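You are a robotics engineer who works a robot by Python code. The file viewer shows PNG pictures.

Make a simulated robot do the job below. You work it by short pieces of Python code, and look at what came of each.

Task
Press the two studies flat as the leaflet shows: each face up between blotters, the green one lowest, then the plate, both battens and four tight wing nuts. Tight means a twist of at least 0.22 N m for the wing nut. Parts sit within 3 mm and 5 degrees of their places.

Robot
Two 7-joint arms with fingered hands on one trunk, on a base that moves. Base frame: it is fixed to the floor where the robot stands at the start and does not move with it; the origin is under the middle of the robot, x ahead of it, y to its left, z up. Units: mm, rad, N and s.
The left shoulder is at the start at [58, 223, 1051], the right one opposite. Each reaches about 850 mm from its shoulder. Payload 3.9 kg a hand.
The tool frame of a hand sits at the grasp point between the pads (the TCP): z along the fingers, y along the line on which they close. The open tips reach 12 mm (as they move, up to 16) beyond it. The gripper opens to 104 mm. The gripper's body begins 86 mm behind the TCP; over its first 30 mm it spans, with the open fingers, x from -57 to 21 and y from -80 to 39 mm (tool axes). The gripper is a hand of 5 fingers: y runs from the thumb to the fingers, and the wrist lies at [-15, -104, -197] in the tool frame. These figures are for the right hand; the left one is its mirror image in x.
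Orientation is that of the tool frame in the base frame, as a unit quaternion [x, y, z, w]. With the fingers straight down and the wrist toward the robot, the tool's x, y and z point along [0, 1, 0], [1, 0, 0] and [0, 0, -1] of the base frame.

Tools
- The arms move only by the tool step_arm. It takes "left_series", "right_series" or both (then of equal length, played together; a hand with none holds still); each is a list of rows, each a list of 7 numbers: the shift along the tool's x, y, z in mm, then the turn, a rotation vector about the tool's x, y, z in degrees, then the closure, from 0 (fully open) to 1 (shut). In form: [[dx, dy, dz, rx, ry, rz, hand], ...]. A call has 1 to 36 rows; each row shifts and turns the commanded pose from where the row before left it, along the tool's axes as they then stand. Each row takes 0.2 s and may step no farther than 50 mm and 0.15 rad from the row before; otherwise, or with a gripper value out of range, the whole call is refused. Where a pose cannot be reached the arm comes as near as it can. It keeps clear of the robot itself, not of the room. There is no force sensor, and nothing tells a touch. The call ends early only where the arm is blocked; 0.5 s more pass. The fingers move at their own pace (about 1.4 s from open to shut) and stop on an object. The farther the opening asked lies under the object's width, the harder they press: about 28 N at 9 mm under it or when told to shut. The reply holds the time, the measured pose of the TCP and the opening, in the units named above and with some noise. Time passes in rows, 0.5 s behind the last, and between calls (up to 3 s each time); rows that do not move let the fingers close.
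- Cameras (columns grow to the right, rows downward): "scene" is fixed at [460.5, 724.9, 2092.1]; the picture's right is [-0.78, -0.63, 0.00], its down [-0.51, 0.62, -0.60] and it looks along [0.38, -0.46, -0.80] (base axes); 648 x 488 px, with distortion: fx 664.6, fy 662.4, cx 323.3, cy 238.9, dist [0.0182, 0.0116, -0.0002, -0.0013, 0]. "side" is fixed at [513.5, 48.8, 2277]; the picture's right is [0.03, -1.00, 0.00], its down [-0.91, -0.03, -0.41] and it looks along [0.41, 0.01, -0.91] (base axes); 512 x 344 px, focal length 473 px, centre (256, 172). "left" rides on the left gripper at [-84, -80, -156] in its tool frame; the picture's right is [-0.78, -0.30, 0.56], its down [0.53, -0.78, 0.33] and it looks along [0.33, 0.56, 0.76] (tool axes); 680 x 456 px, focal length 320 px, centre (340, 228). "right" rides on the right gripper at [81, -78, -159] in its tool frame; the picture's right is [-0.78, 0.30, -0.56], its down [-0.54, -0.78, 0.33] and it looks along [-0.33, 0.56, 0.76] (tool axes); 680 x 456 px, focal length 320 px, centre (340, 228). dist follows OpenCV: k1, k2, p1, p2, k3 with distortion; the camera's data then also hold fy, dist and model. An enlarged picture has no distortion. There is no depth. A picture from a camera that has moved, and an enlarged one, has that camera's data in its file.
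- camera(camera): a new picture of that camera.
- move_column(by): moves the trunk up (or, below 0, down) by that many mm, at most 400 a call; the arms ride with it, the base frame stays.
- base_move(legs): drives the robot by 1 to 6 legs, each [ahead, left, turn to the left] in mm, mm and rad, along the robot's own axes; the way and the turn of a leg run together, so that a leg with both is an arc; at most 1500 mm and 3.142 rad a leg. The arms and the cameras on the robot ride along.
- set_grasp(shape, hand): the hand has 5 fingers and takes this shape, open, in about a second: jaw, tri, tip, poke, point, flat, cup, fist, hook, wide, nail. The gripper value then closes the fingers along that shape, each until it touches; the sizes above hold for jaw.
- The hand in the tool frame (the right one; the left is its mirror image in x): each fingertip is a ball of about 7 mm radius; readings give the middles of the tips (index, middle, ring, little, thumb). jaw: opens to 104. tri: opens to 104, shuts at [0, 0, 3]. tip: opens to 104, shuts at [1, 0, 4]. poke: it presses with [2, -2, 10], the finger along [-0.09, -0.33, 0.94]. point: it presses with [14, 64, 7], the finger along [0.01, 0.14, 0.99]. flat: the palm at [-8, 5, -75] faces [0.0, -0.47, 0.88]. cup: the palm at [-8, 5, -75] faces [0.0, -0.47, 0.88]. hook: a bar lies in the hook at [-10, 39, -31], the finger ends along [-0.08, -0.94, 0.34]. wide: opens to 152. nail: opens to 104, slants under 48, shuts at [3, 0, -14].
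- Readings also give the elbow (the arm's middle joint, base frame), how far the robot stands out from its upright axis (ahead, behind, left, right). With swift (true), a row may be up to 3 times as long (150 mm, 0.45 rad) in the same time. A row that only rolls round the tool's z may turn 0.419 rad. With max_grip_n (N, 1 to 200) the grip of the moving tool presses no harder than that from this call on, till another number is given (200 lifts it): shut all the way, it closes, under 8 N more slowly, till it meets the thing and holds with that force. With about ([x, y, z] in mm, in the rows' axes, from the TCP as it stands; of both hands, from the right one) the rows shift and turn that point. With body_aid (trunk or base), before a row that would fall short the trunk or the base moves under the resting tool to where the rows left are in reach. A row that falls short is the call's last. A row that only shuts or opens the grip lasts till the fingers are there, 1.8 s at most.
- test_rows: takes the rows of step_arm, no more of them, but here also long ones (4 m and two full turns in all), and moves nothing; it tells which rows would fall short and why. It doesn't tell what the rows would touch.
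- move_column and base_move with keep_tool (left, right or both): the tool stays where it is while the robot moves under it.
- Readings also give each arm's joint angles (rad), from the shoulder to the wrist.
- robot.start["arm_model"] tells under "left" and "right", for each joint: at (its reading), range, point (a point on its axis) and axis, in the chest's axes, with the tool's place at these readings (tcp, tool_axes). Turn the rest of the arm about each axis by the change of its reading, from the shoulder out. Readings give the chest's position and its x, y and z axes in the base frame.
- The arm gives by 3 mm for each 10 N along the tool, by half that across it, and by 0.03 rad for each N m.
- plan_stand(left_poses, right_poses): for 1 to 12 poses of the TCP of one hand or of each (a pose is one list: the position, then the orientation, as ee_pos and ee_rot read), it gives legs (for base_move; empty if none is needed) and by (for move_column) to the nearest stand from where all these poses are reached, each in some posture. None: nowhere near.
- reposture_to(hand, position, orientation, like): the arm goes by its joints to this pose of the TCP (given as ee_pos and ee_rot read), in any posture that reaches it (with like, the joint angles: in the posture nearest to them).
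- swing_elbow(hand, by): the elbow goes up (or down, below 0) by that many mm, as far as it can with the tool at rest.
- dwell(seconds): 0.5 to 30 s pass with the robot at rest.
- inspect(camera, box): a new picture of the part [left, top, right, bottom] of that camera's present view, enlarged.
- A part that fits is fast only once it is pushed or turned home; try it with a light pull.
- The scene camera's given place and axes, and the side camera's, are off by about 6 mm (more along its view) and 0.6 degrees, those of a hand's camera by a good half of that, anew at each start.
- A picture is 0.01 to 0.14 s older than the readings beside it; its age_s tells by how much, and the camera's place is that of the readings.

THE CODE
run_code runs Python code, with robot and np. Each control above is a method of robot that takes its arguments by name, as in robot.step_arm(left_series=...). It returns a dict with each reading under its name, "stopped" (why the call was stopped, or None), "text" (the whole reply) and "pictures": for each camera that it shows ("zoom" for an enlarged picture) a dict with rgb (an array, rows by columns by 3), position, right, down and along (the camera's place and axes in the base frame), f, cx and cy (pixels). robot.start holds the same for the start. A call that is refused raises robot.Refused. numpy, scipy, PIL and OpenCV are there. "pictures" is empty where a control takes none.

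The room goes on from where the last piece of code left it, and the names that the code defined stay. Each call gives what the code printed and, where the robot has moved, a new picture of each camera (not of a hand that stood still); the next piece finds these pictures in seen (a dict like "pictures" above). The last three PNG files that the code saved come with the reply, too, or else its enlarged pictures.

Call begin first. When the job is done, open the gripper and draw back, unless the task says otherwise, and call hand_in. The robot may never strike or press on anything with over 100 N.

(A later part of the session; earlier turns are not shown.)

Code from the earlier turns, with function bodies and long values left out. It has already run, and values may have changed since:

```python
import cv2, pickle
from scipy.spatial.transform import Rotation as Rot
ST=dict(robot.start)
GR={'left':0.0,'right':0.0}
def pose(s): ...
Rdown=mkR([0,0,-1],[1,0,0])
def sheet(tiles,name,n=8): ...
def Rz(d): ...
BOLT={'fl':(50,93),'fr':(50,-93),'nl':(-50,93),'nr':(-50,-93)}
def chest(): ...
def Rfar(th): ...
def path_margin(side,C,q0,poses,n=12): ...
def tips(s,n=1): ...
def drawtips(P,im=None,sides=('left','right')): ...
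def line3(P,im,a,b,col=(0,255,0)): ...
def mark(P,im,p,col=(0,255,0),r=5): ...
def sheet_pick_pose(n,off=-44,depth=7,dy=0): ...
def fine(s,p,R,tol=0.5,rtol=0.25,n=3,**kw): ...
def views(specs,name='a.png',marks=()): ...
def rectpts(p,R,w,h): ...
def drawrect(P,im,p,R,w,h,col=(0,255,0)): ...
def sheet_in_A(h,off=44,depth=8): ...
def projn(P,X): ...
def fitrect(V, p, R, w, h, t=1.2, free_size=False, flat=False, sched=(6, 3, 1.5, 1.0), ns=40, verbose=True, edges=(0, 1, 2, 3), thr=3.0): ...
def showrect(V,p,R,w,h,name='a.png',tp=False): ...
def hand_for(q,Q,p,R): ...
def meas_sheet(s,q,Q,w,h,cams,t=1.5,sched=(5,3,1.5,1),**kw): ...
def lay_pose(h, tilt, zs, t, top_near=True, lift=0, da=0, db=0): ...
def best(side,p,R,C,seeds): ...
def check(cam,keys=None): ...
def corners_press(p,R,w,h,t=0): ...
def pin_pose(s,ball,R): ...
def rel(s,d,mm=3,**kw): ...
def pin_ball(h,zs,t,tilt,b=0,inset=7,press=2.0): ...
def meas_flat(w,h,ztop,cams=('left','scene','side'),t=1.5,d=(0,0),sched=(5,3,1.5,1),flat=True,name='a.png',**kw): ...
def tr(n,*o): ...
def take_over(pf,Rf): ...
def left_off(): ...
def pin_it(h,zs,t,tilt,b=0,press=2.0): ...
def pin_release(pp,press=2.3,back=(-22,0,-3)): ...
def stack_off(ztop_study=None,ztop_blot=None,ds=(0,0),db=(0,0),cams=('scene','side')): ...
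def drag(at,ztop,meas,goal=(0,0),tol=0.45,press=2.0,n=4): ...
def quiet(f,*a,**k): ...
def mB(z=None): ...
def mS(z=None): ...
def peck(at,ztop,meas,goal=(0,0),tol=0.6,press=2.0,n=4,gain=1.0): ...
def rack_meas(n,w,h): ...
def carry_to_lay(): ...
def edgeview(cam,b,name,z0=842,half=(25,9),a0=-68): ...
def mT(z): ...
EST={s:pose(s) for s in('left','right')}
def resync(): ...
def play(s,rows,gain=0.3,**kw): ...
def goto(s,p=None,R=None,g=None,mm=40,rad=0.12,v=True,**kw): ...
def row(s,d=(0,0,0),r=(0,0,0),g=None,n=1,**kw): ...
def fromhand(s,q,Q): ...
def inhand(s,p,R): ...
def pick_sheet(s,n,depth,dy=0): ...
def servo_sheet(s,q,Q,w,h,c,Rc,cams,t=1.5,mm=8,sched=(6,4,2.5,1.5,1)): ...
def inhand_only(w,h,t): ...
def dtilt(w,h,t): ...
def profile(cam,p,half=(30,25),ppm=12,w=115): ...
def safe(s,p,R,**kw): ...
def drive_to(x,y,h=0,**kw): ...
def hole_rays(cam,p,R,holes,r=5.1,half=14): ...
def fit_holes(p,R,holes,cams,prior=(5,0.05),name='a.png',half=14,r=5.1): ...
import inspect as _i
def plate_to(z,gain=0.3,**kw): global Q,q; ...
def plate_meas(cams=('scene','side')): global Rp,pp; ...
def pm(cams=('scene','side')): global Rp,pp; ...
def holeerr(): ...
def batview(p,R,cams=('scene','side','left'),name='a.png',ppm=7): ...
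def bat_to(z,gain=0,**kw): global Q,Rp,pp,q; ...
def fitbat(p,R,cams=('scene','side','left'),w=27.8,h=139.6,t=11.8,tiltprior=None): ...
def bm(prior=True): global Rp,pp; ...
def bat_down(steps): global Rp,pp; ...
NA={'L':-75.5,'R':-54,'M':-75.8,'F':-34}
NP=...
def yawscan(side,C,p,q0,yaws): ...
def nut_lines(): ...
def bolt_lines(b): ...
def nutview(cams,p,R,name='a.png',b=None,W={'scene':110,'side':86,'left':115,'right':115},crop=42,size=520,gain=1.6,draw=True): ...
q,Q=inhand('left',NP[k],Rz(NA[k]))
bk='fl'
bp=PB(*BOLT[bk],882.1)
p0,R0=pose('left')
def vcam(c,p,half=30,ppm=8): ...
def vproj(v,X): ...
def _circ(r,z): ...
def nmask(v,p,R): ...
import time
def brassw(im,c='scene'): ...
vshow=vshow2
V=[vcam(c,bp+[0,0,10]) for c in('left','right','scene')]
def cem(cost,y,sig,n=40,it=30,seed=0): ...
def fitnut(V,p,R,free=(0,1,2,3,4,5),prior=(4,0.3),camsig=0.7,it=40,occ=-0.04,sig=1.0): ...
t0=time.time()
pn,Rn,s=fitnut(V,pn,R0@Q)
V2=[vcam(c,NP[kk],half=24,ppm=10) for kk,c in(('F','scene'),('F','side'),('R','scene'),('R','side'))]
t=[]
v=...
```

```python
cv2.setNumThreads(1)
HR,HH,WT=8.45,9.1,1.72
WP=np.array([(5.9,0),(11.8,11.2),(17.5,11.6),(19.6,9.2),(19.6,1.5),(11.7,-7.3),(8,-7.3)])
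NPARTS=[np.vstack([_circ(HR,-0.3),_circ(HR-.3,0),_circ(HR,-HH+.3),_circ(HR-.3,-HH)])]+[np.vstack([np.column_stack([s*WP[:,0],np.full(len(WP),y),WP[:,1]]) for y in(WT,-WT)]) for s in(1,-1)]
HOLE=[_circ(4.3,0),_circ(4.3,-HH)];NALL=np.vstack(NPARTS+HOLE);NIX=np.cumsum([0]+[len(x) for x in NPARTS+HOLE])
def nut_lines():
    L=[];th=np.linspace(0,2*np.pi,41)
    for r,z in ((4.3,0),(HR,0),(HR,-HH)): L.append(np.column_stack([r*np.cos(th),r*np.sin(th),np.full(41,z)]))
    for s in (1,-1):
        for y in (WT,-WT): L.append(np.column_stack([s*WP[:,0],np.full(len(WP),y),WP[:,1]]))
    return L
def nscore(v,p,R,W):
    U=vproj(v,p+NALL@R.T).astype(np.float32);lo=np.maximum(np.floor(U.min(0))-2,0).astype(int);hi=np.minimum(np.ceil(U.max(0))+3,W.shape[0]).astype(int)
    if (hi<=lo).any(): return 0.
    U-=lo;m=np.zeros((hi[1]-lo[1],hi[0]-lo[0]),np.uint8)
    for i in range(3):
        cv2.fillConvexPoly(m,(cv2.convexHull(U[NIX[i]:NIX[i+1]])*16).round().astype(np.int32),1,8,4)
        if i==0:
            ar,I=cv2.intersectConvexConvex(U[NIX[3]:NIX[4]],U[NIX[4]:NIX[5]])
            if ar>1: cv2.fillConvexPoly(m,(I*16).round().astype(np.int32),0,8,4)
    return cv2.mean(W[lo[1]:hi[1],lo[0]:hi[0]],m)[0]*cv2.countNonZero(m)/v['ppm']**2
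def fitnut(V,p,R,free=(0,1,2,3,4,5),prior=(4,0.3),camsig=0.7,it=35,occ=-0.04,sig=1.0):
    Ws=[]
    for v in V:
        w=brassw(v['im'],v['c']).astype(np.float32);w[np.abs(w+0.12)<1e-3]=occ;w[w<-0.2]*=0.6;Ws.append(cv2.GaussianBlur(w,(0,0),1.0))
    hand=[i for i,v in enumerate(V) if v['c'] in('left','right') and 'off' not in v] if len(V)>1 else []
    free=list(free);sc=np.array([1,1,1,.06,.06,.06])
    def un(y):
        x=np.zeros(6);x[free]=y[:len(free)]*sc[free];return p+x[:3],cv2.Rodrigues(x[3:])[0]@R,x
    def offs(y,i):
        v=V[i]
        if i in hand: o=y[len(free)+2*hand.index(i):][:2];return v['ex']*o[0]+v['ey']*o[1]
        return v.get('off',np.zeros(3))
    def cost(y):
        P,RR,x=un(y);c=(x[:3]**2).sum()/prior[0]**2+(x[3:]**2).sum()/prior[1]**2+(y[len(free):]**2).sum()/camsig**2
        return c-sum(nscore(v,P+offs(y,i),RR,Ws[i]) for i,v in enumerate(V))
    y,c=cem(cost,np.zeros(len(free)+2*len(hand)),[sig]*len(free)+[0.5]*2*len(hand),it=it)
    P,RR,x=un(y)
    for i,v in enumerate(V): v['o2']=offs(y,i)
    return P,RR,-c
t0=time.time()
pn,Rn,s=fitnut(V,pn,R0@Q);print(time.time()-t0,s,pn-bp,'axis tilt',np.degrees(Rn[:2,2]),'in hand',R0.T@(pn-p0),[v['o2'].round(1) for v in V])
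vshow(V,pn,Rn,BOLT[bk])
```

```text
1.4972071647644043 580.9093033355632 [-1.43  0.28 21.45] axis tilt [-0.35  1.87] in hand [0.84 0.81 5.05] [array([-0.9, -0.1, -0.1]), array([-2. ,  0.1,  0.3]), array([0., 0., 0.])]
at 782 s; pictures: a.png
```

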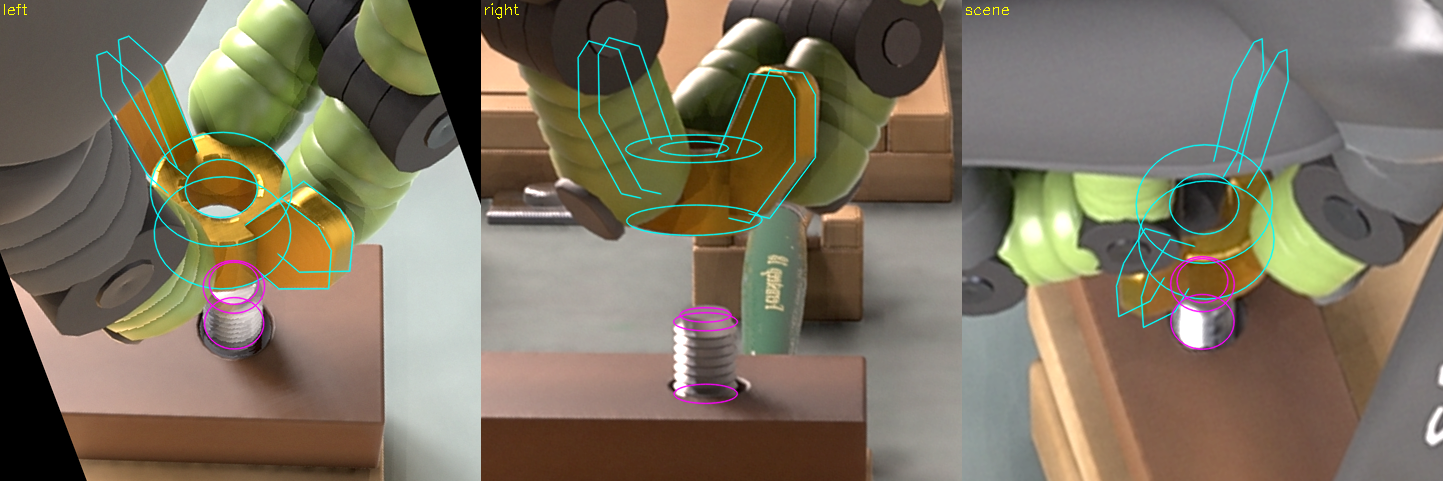

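```python
REF={}
def setref(v,dx,dy): REF.update(im=v['im'].copy(),off=np.array([dx,dy],float),c=VC.copy())
def getV(cams=('left','right','scene')):
    V=[]
    for c in cams:
        v=vcam(c,VC)
        if v is None: continue
        if c=='right' and REF:
            g=lambda im:cv2.GaussianBlur(np.log(im.astype(np.float32).mean(2)+10),(0,0),1.5)
            x0,x1,y0,y1=REF['box'];T=g(REF['im'])[y0:y1,x0:x1];S_=cv2.matchTemplate(g(v['im']),T,cv2.TM_CCOEFF_NORMED)
            j=np.unravel_index(S_.argmax(),S_.shape);sh=np.array([j[1]-x0,j[0]-y0])/v['ppm'];o=REF['off']+sh
            v['off']=v['ex']*o[0]+v['ey']*o[1];v['match']=(round(float(S_.max()),2),sh.round(1).tolist())
        V.append(v)
    return V
def nm(cams=('left','right','scene'),free=(0,1,2,3,4,5),show=True,name='a.png',**kw):
    global pn,Rn,V
    V=getV(cams);pn,Rn,s=fitnut(V,pn,Rn,free=free,**kw);p0,R0=pose('left')
    bot=pn-HH*Rn[:,2]
    print('nut bottom-bolt top',(bot-bp).round(2),'tilt',np.degrees(Rn[:2,2]).round(1),'yaw %.0f'%np.degrees(np.arctan2(Rn[1,0],Rn[0,0])),'score %.0f'%s,'inhand',(R0.T@(pn-p0)).round(1),'open',ST['left_opening'],[v.get('match') for v in V if v['c']=='right'],'hand-EST',(p0-EST['left'][0]).round(1))
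    if show: vshow(V,pn,Rn,BOLT[bk],name=name)
    return bot-bp
VC=bp+[0,0,10];setref(V[1],-2.0,-0.3);REF['box']=(320,420,345,440)
def nmove(d,r=(0,0,0),n=2,**kw):
    global pn,Rn
    qq,QQ=inhand('left',pn,Rn);row('left',d=d,r=r,n=n,gain=0,**kw);pn,Rn=fromhand('left',qq,QQ)
bot=pn-HH*Rn[:,2]
nmove(bp+[0,0,2.5]-bot,n=3);e=nm()
```

```text
nut bottom-bolt top [ 0.23 -0.22  2.5 ] tilt [-2.6 -2.4] yaw -47 score 528 inhand [ 0.1 -0.5  4.8] open 9.1 [(0.94, [-0.1, -0.4])] hand-EST [ 0.4  1.  -0.6]
at 783 s; pictures: scene, left, side, a.png
```

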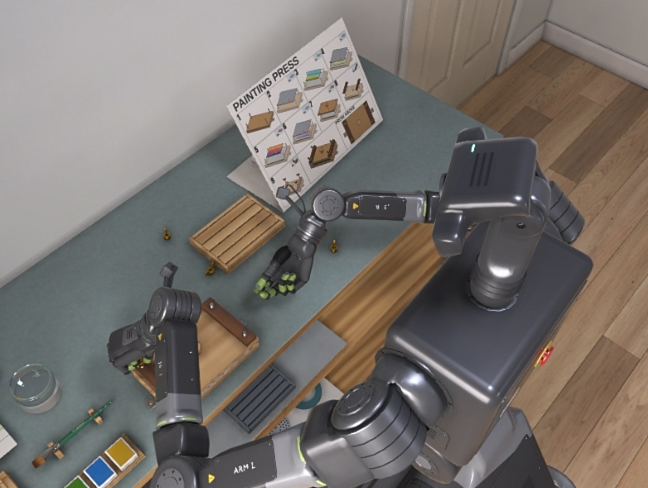

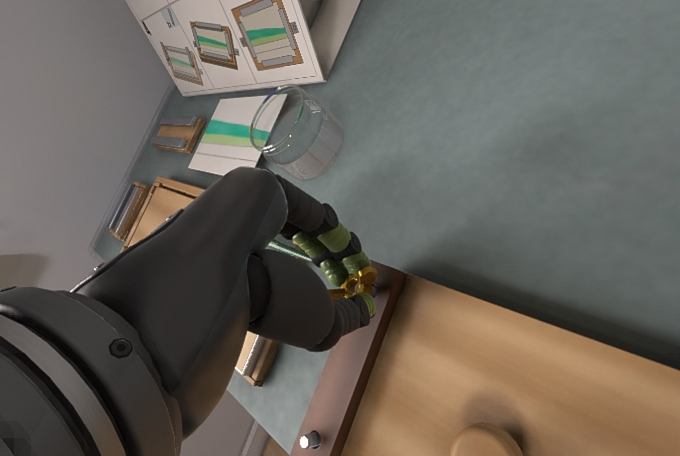

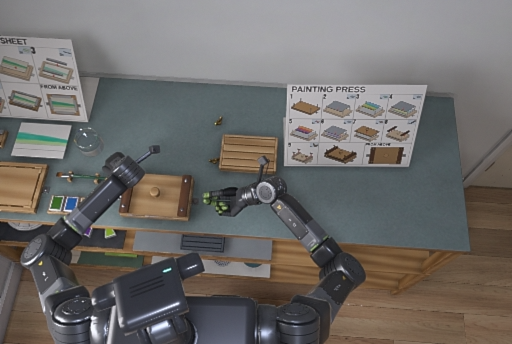

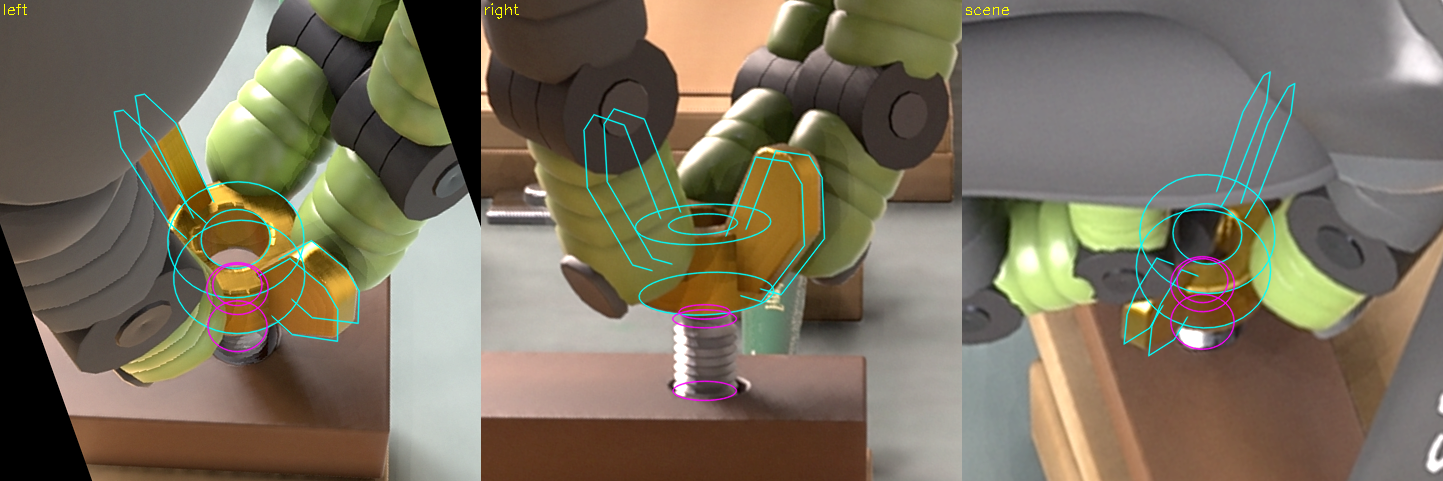

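```python
nmove([-0.1,0.1,-4.0],n=3);e=nm(name='b.png');print(ST['left_fingertips'])
nmove([0,0,-1.5],n=2);e=nm();print(ST['left_fingertips'])
```

```text
nut bottom-bolt top [ 0.04  0.58 -0.95] tilt [-2.8 -2.7] yaw -46 score 501 inhand [-0.   0.3  5.4] open 9.1 [(0.88, [-0.1, -0.4])] hand-EST [-0.4  1.2  0.5]
[[-7.7, 10.3, 3.3], [9.2, 10.5, 4.0], [24.8, -5.7, -65.3], [36.4, -5.9, -69.6], [0.5, -13.3, 3.6]]
nut bottom-bolt top [ 0.11  0.73 -2.75] tilt [-4.5 -0.5] yaw -46 score 523 inhand [0.6 0.  5.8] open 9.1 [(0.87, [-0.1, -0.6])] hand-EST [0.  1.4 0.6]
[[-7.7, 10.3, 3.3], [9.2, 10.5, 4.0], [24.8, -5.7, -65.3], [36.4, -5.9, -69.6], [0.5, -13.3, 3.6]]
at 784 s; pictures: scene, left, side, b.png, a.png
```

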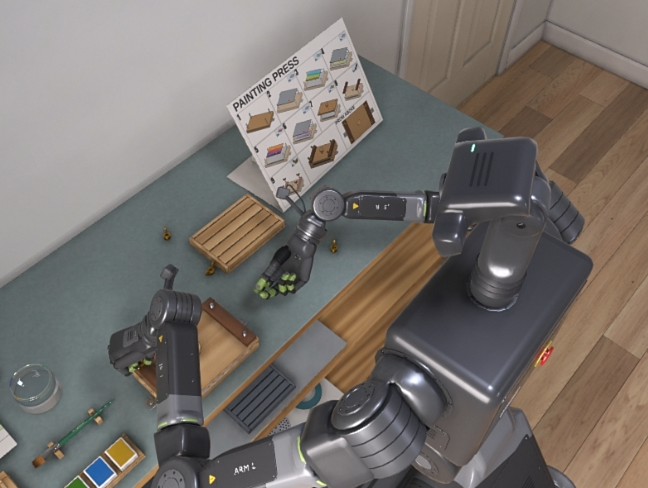

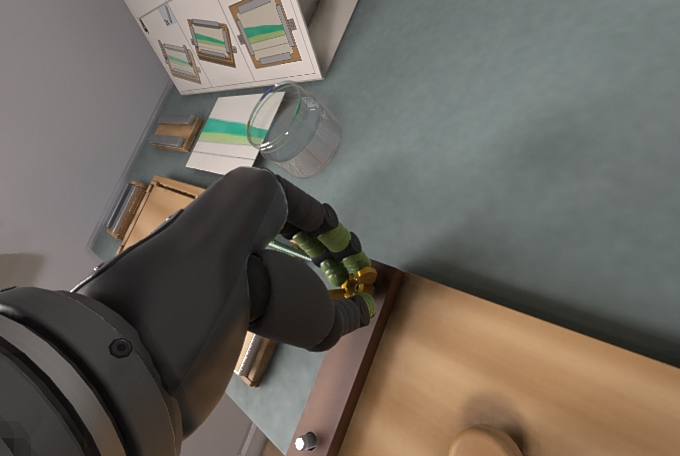

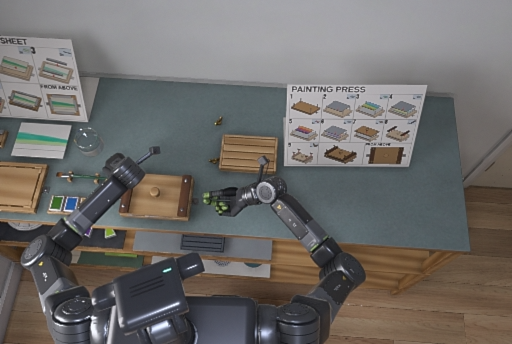

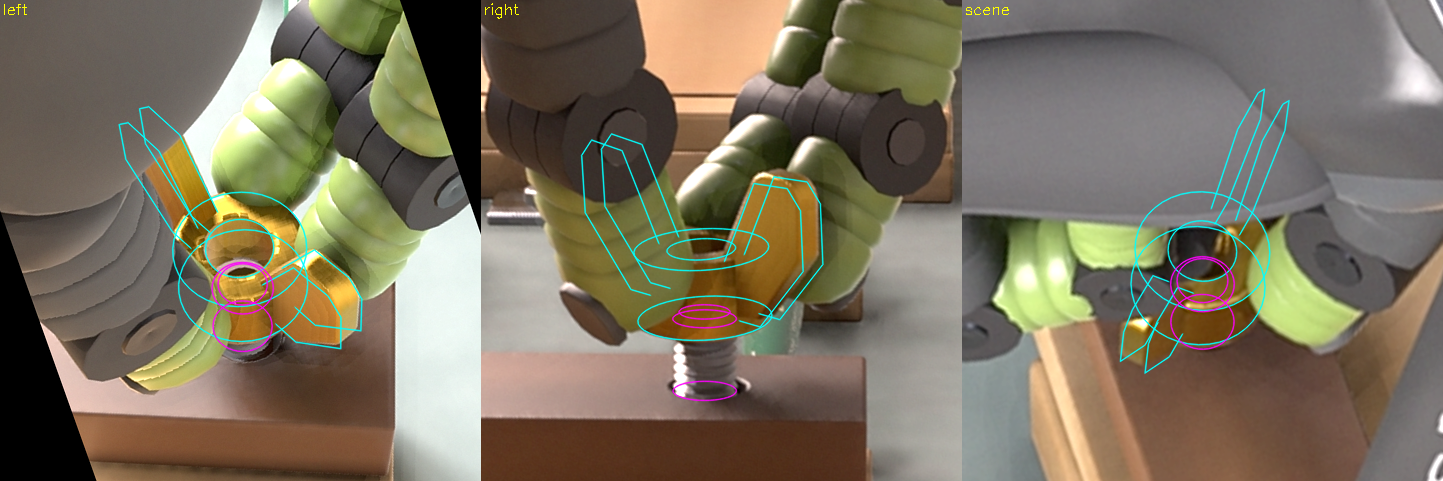

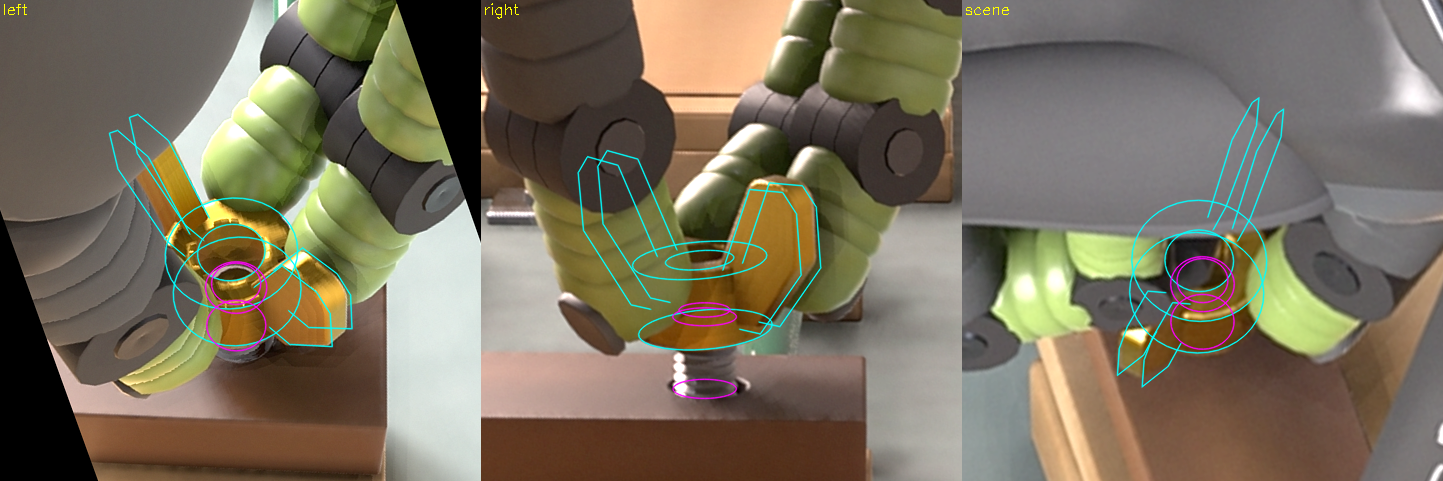

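```python
for i in range(3):
    z0=e[2];nmove([0,-0.2,-1.3],n=2);e=nm()
    if z0-e[2]<0.6: break
print(ST['left_fingertips'])
```

```text
nut bottom-bolt top [ 1.03  0.15 -5.07] tilt [-6.5 -1. ] yaw -48 score 467 inhand [0.3 0.3 7.1] open 9.1 [(0.87, [-0.1, -1.5])] hand-EST [0.2 0.9 0.9]
nut bottom-bolt top [ 1.04 -0.28 -6.43] tilt [-2.7 -0.5] yaw -47 score 505 inhand [0.5 1.4 6. ] open 9.2 [(0.79, [-0.2, -2.0])] hand-EST [ 0.2 -0.1 -0.2]
nut bottom-bolt top [ 0.94 -0.19 -6.09] tilt [-2.8 -0.9] yaw -47 score 490 inhand [ 0.4 -0.9  5.3] open 10.7 [(0.75, [-0.2, -1.8])] hand-EST [1.6 1.8 0.7]
[[-7.9, 10.2, 3.8], [9.1, 12.5, 2.4], [25.4, -4.6, -65.7], [36.4, -5.9, -69.6], [-0.2, -12.8, 3.0]]
at 787 s; pictures: scene, left, side, a.png
```

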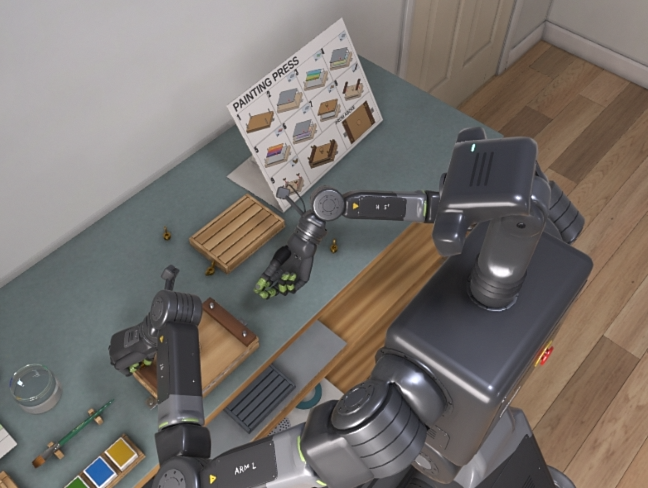

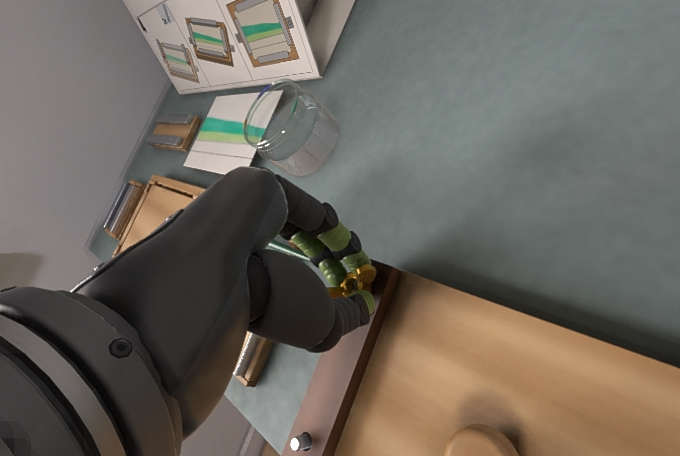

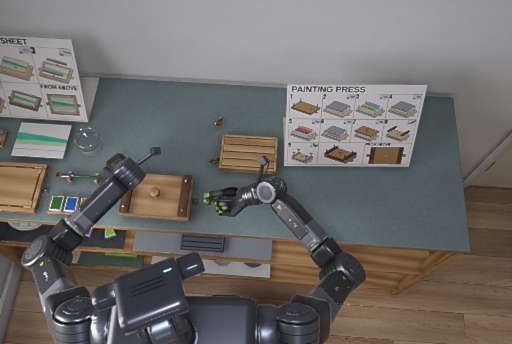

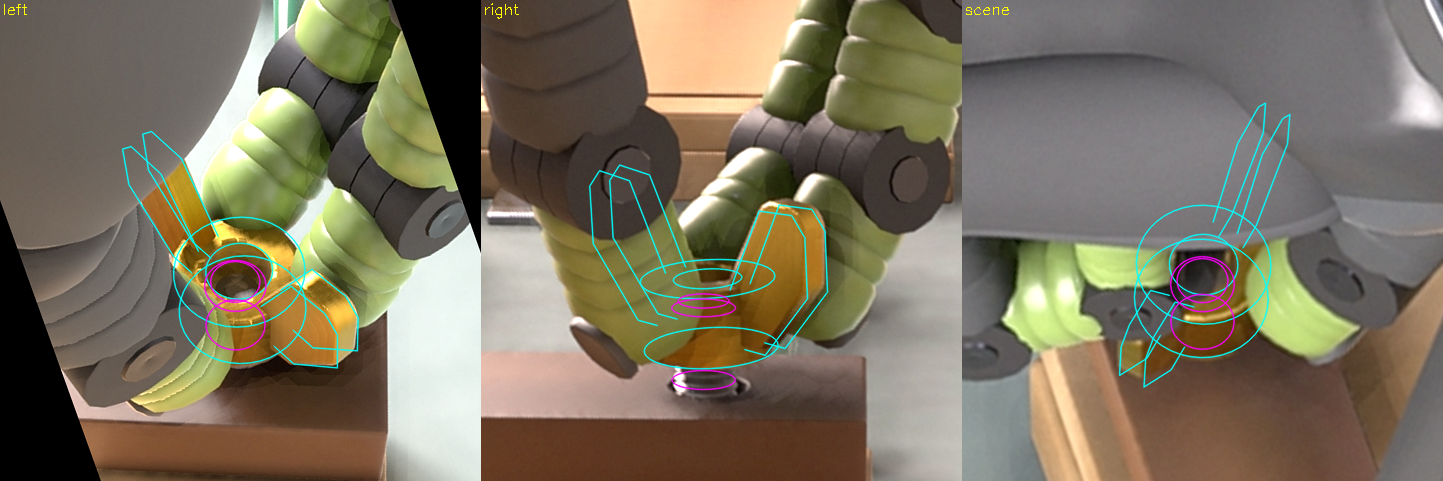

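```python
def getV(cams=('left','right','scene')):
    V=[]
    for c in cams:
        v=vcam(c,VC)
        if v is None: continue
        if c=='right' and REF: o=REF['off'];v['off']=v['ex']*o[0]+v['ey']*o[1];v['match']=(v['o']-REF.get('o',v['o'])).round(1).tolist();REF.setdefault('o',v['o'])
        V.append(v)
    return V
def twist(deg,dz=0,axis=None,step=8,s='left',**kw):
    # turn about the vertical through axis; deg<0 is clockwise from above
    p,R=EST[s];c=np.array(AX if axis is None else axis,float).copy();c[2]=p[2];n=max(1,int(np.ceil(abs(deg)/step)));rows=[]
    for i in range(1,n+1):
        T=Rz(deg*i/n);p1=c+T@(EST[s][0]-c)+[0,0,dz*i/n];R1=T@EST[s][1]
        rows.append([*(R.T@(p1-p)),*Rot.from_matrix(R.T@R1).as_rotvec(degrees=True),GR[s]]);p,R=p1,R1
    rows=[[float(x) for x in r] for r in rows]
    return play(s,rows,gain=0,**kw)
e=nm(show=False)
AX=bp.copy();print(EST['left'][0]-bp,pose('left')[0]-bp)
twist(-90,dz=-0.3);Rn=Rz(-90)@Rn;e=nm();print(ST['left_fingertips'],ST['left_joint angles'])
```

```text
nut bottom-bolt top [ 0.18 -0.48 -4.33] tilt [-2.5 -0.4] yaw -47 score 484 inhand [ 0.8 -1.5  3.5] open 10.7 [[0.0, 0.0, 0.0]] hand-EST [1.6 1.8 0.7]
[-0.23 -1.84  7.59] [ 1.42 -0.    8.3 ]
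nut bottom-bolt top [ 0.18 -0.61 -4.98] tilt [1.4 3.1] yaw -120 score 343 inhand [1.6 3.7 2.5] open 11.4 [[0.1, 0.2, -0.2]] hand-EST [-1.5  1.2 -0.7]
[[-7.9, 11.1, 4.1], [9.7, 10.9, 3.2], [25.3, -5.2, -66.9], [37.0, -5.3, -71.6], [1.1, -12.5, 2.1]] [0.833, 0.932, -0.99, 1.47, 1.44, -0.887, -0.475]
at 790 s; pictures: scene, left, side, a.png
```

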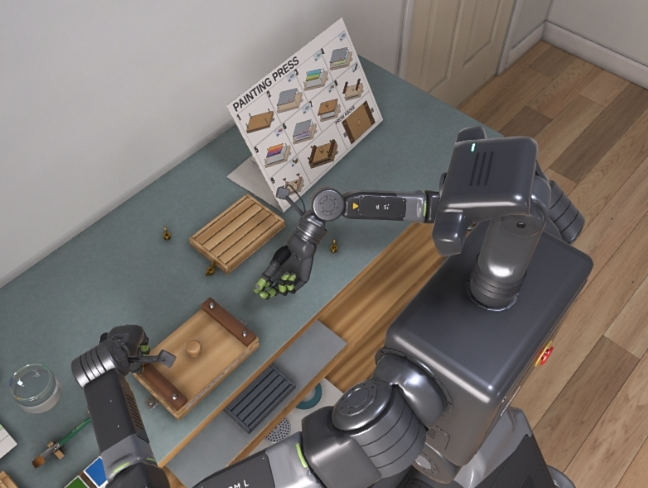

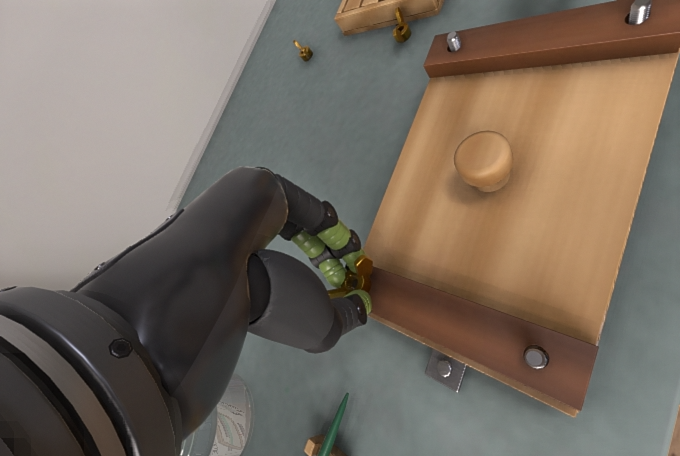

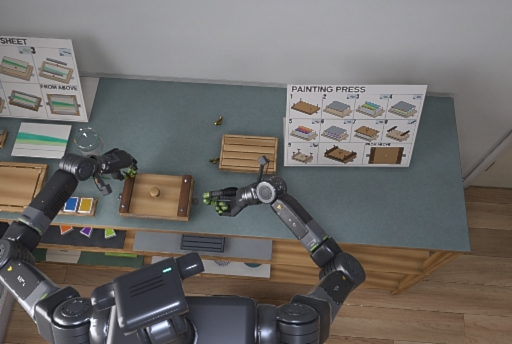

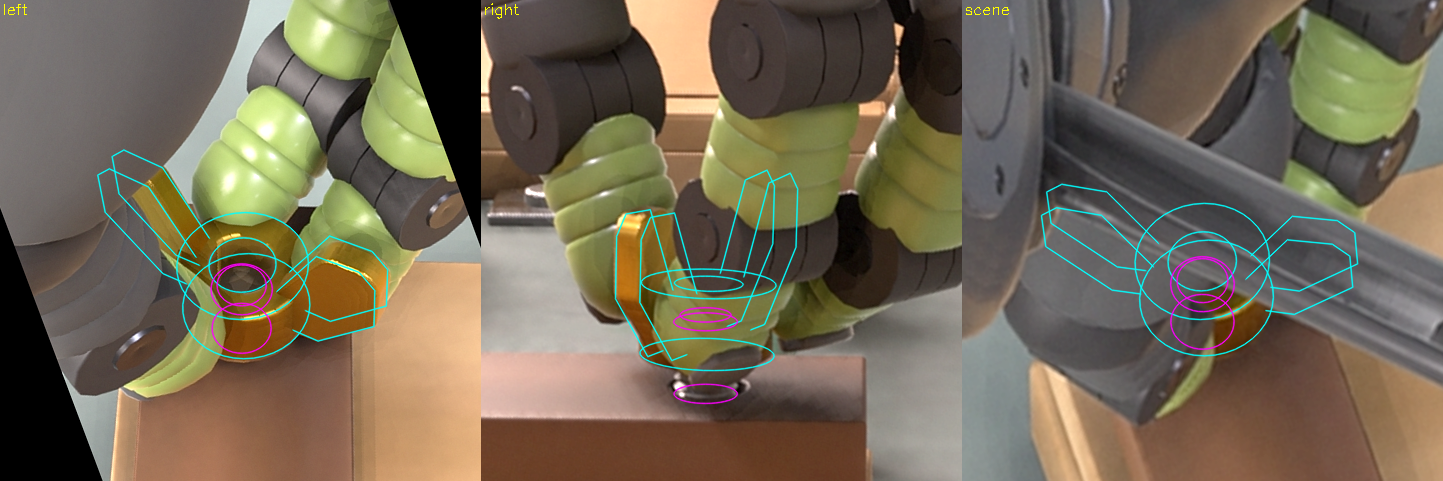

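```python
row('left',d=EST['left'][1]@[0.3,1.0,0],n=1,gain=0)
twist(-88,dz=-0.3);Rn=Rz(-88)@Rn;e=nm();print(ST['left_fingertips'],ST['left_joint angles'],EST['left'][0]-bp)
```

```text
nut bottom-bolt top [-1.25  1.29 -5.05] tilt [ 2.8 -2.4] yaw 154 score 381 inhand [0.3 1.3 3.7] open 9.7 [[-0.3, -2.0, -1.0]] hand-EST [0.1 1.2 0.7]
[[-7.9, 11.1, 4.1], [9.2, 11.0, 4.4], [25.3, -5.2, -66.9], [37.0, -5.3, -71.6], [-0.4, -12.2, 3.7]] [1.208, 0.38, -1.103, 0.407, 1.604, -1.833, -2.325] [-0.3   0.91  6.99]
at 793 s; pictures: scene, left, side, a.png
```

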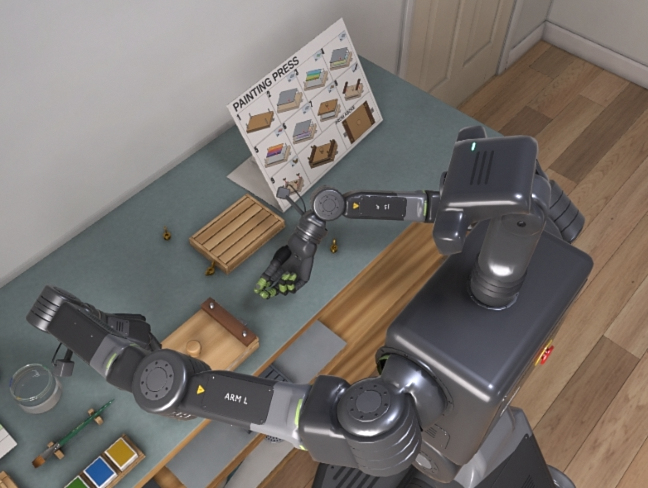

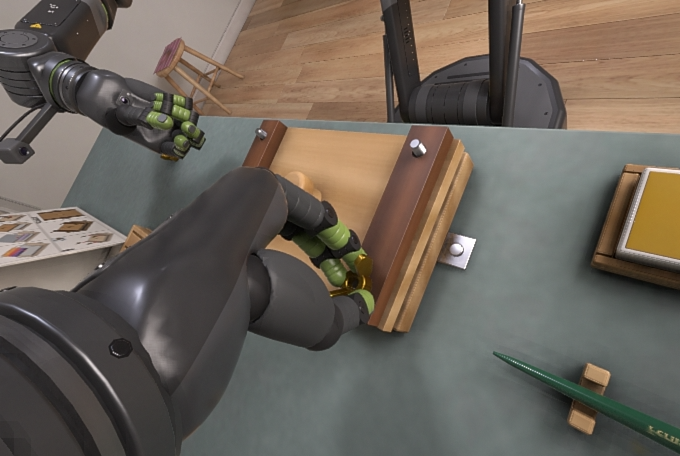

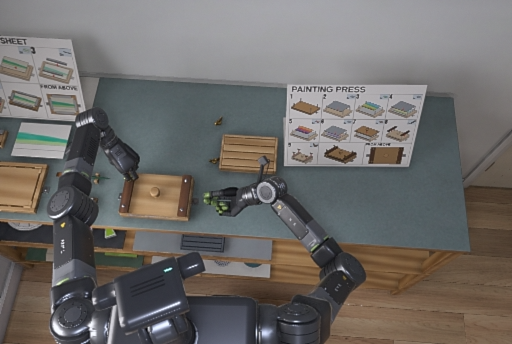

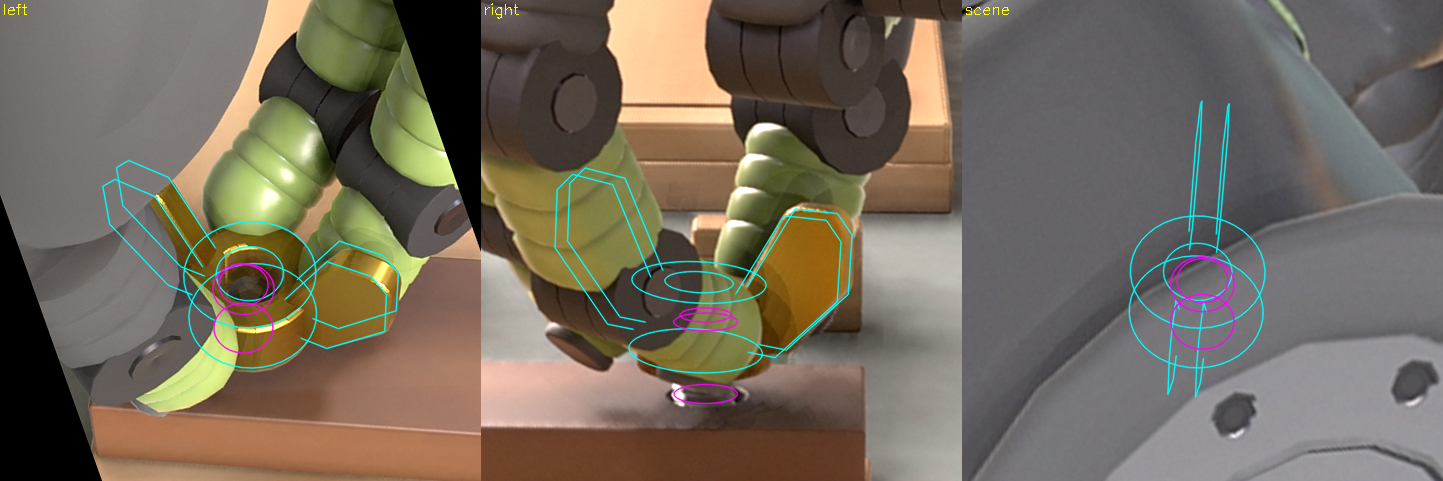

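```python
row('left',g=0.68,n=1,gain=0);row('left',d=(0,0,30),n=2)
def roll(deg,s='left',**kw):
    n=int(np.ceil(abs(deg)/22));return play(s,[[0,0,0,0,0,float(-deg/n),GR[s]]]*n,**kw)
roll(178);print(pose('left')[0]-bp,EST['left'][0]-bp,ST['left_joint angles'])
e=nm(('left','right','scene','side'))
```

```text
[ 0.22  0.3  36.8 ] [ 0.03  0.53 36.9 ] [0.763, 0.665, -0.855, 1.709, 0.323, -1.703, 1.431]
nut bottom-bolt top [-0.02  0.4  -4.91] tilt [-0.9 -2.1] yaw 155 score 863 inhand [ 0.2 -0.5 32.6] open 33.7 [[0.5, 0.3, -0.4]] hand-EST [ 0.2 -0.2 -0.1]
at 799 s; pictures: scene, right, left, side, a.png
```

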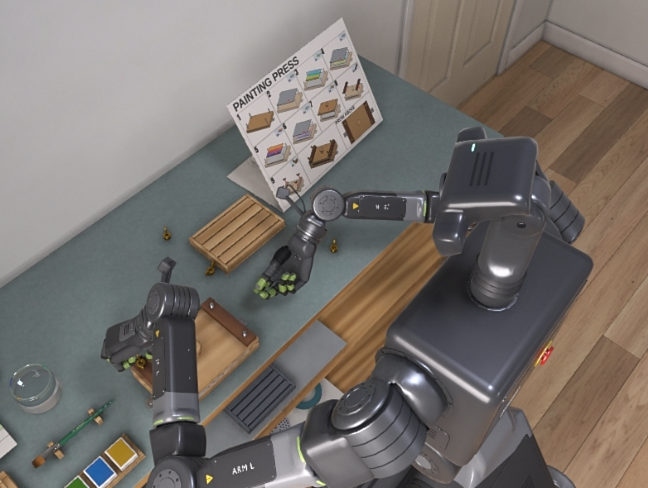

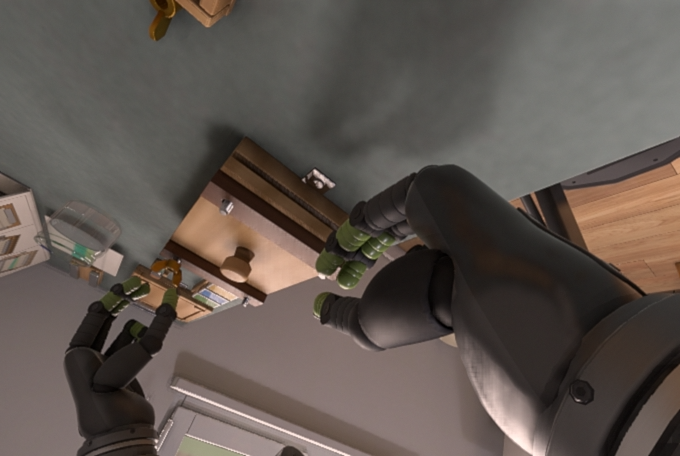

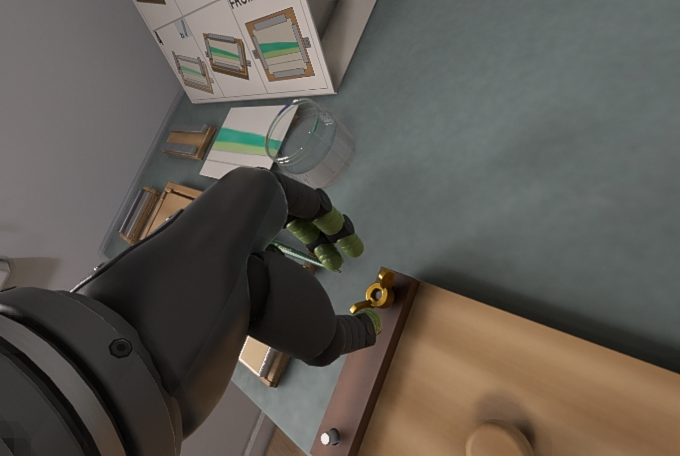

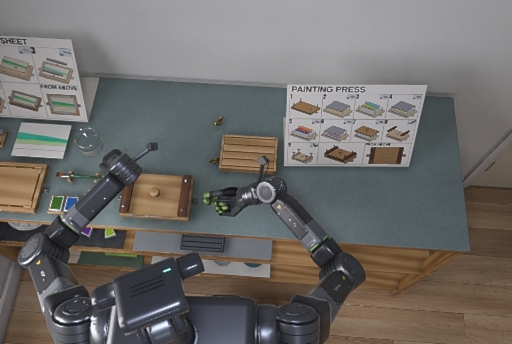

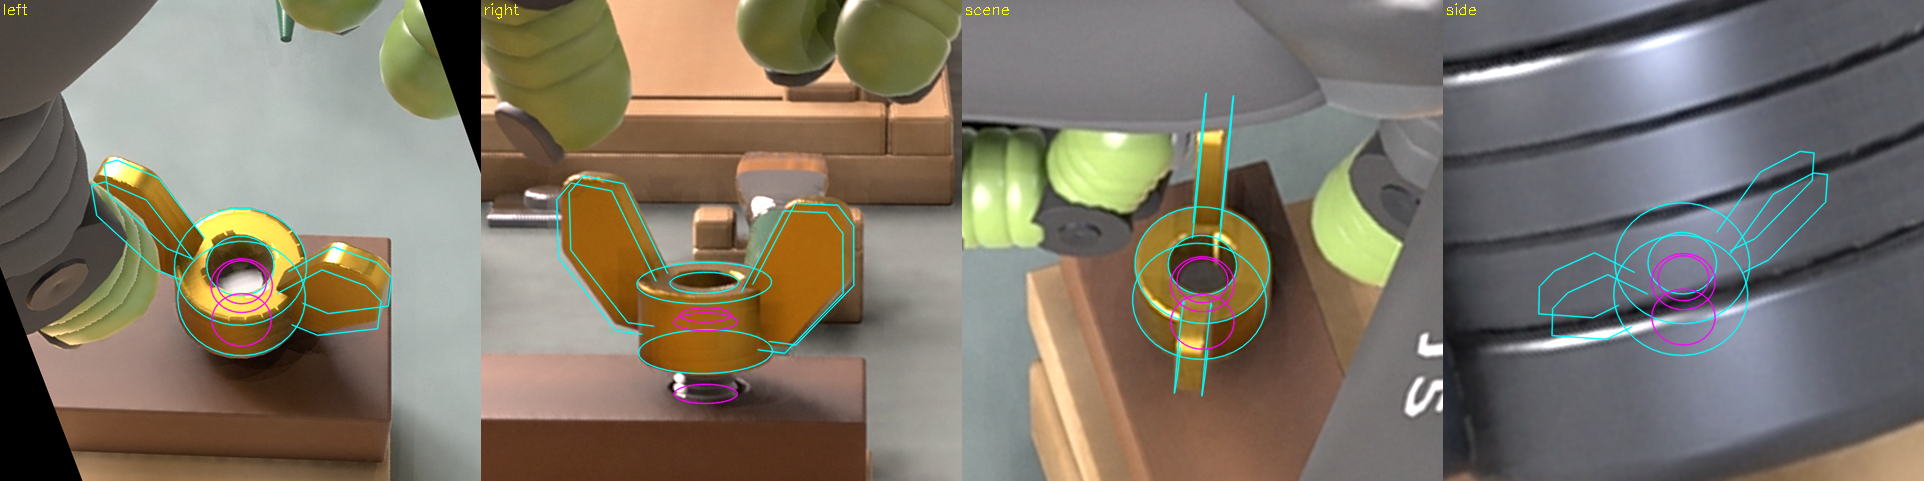

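```python
def nyaw(): return np.degrees(np.arctan2(Rn[1,0],Rn[0,0]))
def hyaw(s='left'):
    y=EST[s][1][:,1];return np.degrees(np.arctan2(y[1],y[0]))
def wrap(a,c,per=180): return (a-c+per/2)%per-per/2+c
YMAX,YMIN=58,-134
def stroke(lead=12,force=8,dz=-0.5,amount=None,zoff=3.8,show=False,back=True):
    global pn,Rn
    y0=wrap(nyaw()+90-lead,YMAX-90+8);y0=min(y0,YMAX)
    R=Rz(y0)@Rdown;p=np.array([AX[0],AX[1],max(pn[2]+zoff,ZBAT+12.4)])-R@[0,1.0,0]
    if abs(y0-hyaw())>12: roll(y0-hyaw())
    goto('left',p+[0,0,8],R,mm=12,v=False);goto('left',p,R,mm=5,v=False)
    row('left',g=1.0,n=1,max_grip_n=force,gain=0);row('left',n=1,gain=0);o1=ST['left_opening']
    a=(y0-YMIN) if amount is None else min(amount,y0-YMIN)
    r=twist(-a,dz=dz);p1,R1=pose('left');lag=np.degrees(Rot.from_matrix(R1@EST['left'][1].T).as_rotvec()[2])
    print('stroke from %.0f by %.0f open %.1f->%.1f lag %.1f'%(y0,a,o1,ST['left_opening'],lag),np.array(ST['left_fingertips'])[[0,1,4]].tolist())
    yprev=nyaw();Rn=Rz(yprev-(a-(17-lead)))
    if not back: return
    row('left',g=0.68,n=1,gain=0);row('left',d=(0,0,28),n=2);roll(45-hyaw())
    ye=nyaw();e=nm(show=show);print('  turned %.0f'%(a-(17-lead)-wrap(nyaw()-ye,0,360)))
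    return e
ZBAT=871.7
e=stroke();e=stroke(show=True)
```

```text
stroke from 53 by 187 open 8.7->8.2 lag -0.1 [[-9.4, 11.2, 4.2], [8.0, 9.2, 4.5], [1.0, -12.2, 2.8]]
nut bottom-bolt top [-0.1   0.12 -5.67] tilt [-0.4 -1.3] yaw -24 score 900 inhand [-3.  -1.9 33.6] open 32.5 [[0.3, 0.2, -0.5]] hand-EST [-0.5  1.   0.6]
  turned 179
stroke from 54 by 188 open 9.0->8.3 lag -0.1 [[-9.0, 10.0, 3.6], [9.4, 10.0, 4.8], [-1.0, -13.2, 1.8]]
nut bottom-bolt top [ 0.1  -0.32 -6.14] tilt [-0.7 -0.7] yaw 152 score 920 inhand [ 0.6 -0.2 31.5] open 33.3 [[0.3, 0.5, -0.2]] hand-EST [ 0.1 -0.4 -0.1]
  turned 183
at 830 s; pictures: scene, side, a.png
```

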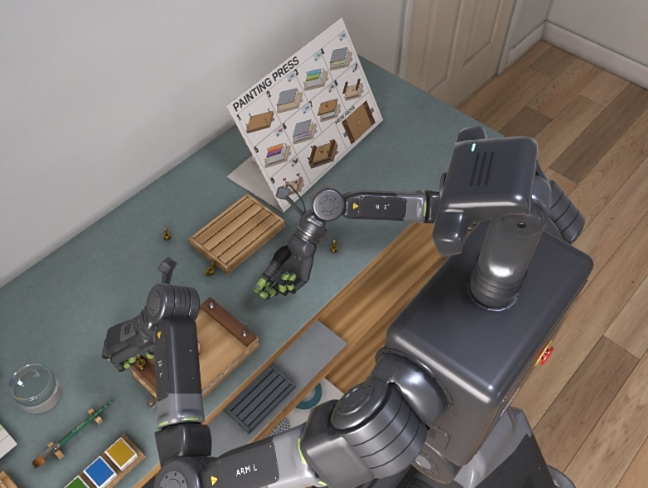

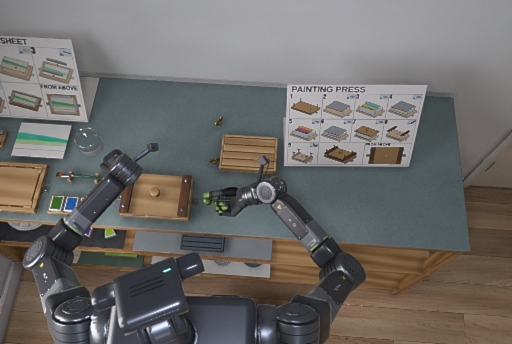

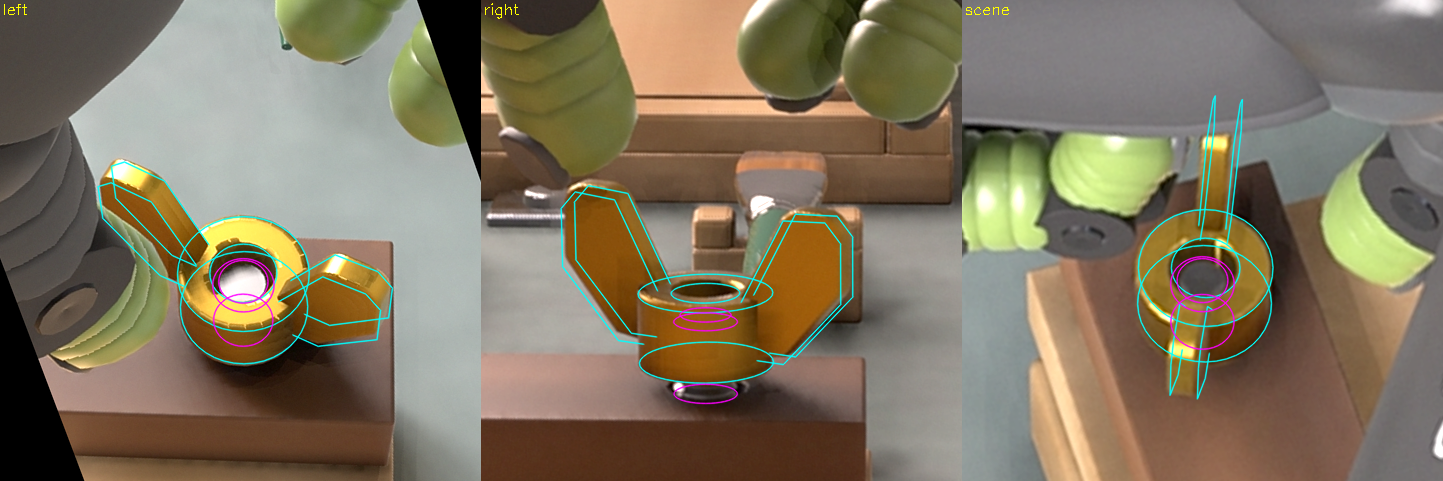

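```python
t0=time.time()
for i in range(5):
    z0=e[2];e=stroke(show=(i==4))
    if e[2]<-9.3 or z0-e[2]<0.15: break
print(time.time()-t0)
```

```text
stroke from 50 by 184 open 10.3->7.1 lag 0.3 [[-8.9, 11.8, 4.6], [8.9, 10.5, 4.2], [1.0, -11.7, 2.8]]
nut bottom-bolt top [-0.13  0.23 -6.82] tilt [-0.5 -1.5] yaw -24 score 876 inhand [ 2.6 -1.7 32.8] open 33.7 [[0.4, 0.3, -0.3]] hand-EST [ 0.8 -0.3  0.2]
  turned 176
stroke from 54 by 188 open 10.3->9.0 lag -0.2 [[-9.4, 10.4, 4.4], [9.4, 7.9, 2.8], [-1.2, -12.8, 2.0]]
nut bottom-bolt top [-0.09  0.19 -7.52] tilt [-0.6 -1.2] yaw 156 score 884 inhand [ 1.4 -0.5 33.5] open 35.3 [[0.3, 0.4, -0.2]] hand-EST [ 0.2 -0.4  0.4]
  turned 180
stroke from 54 by 188 open 11.2->10.4 lag 0.0 [[-8.7, 10.7, 2.9], [7.9, 10.1, 2.1], [0.5, -12.4, 1.9]]
nut bottom-bolt top [ 0.2  -0.29 -7.91] tilt [-0.7 -1.1] yaw -29 score 863 inhand [-1.1 -1.1 32.4] open 31.5 [[0.5, 0.3, -0.4]] hand-EST [-0.1 -0.1  0.4]
  turned 186
stroke from 49 by 183 open 7.4->6.1 lag 0.1 [[-9.1, 10.3, 5.1], [8.1, 12.0, 3.6], [1.2, -11.1, 3.2]]
nut bottom-bolt top [ 0.2 -0.2 -8.2] tilt [-0.7 -1.4] yaw 153 score 823 inhand [ 2.  -2.5 32.1] open 32.5 [[0.4, 0.4, -0.3]] hand-EST [ 0.7 -0.3  0.2]
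  turned 178
stroke from 51 by 185 open 6.6->6.5 lag -0.2 [[-8.6, 11.4, 4.1], [8.8, 10.1, 5.2], [1.3, -10.8, 2.8]]
nut bottom-bolt top [ 0.55 -0.17 -8.74] tilt [-1.7 -1.1] yaw -23 score 800 inhand [-0.6 -0.4 33.1] open 32.1 [[0.3, 0.4, -0.3]] hand-EST [-0.4 -0.2  0.6]
  turned 176
158.0972969532013
at 909 s; pictures: scene, side, a.png
```

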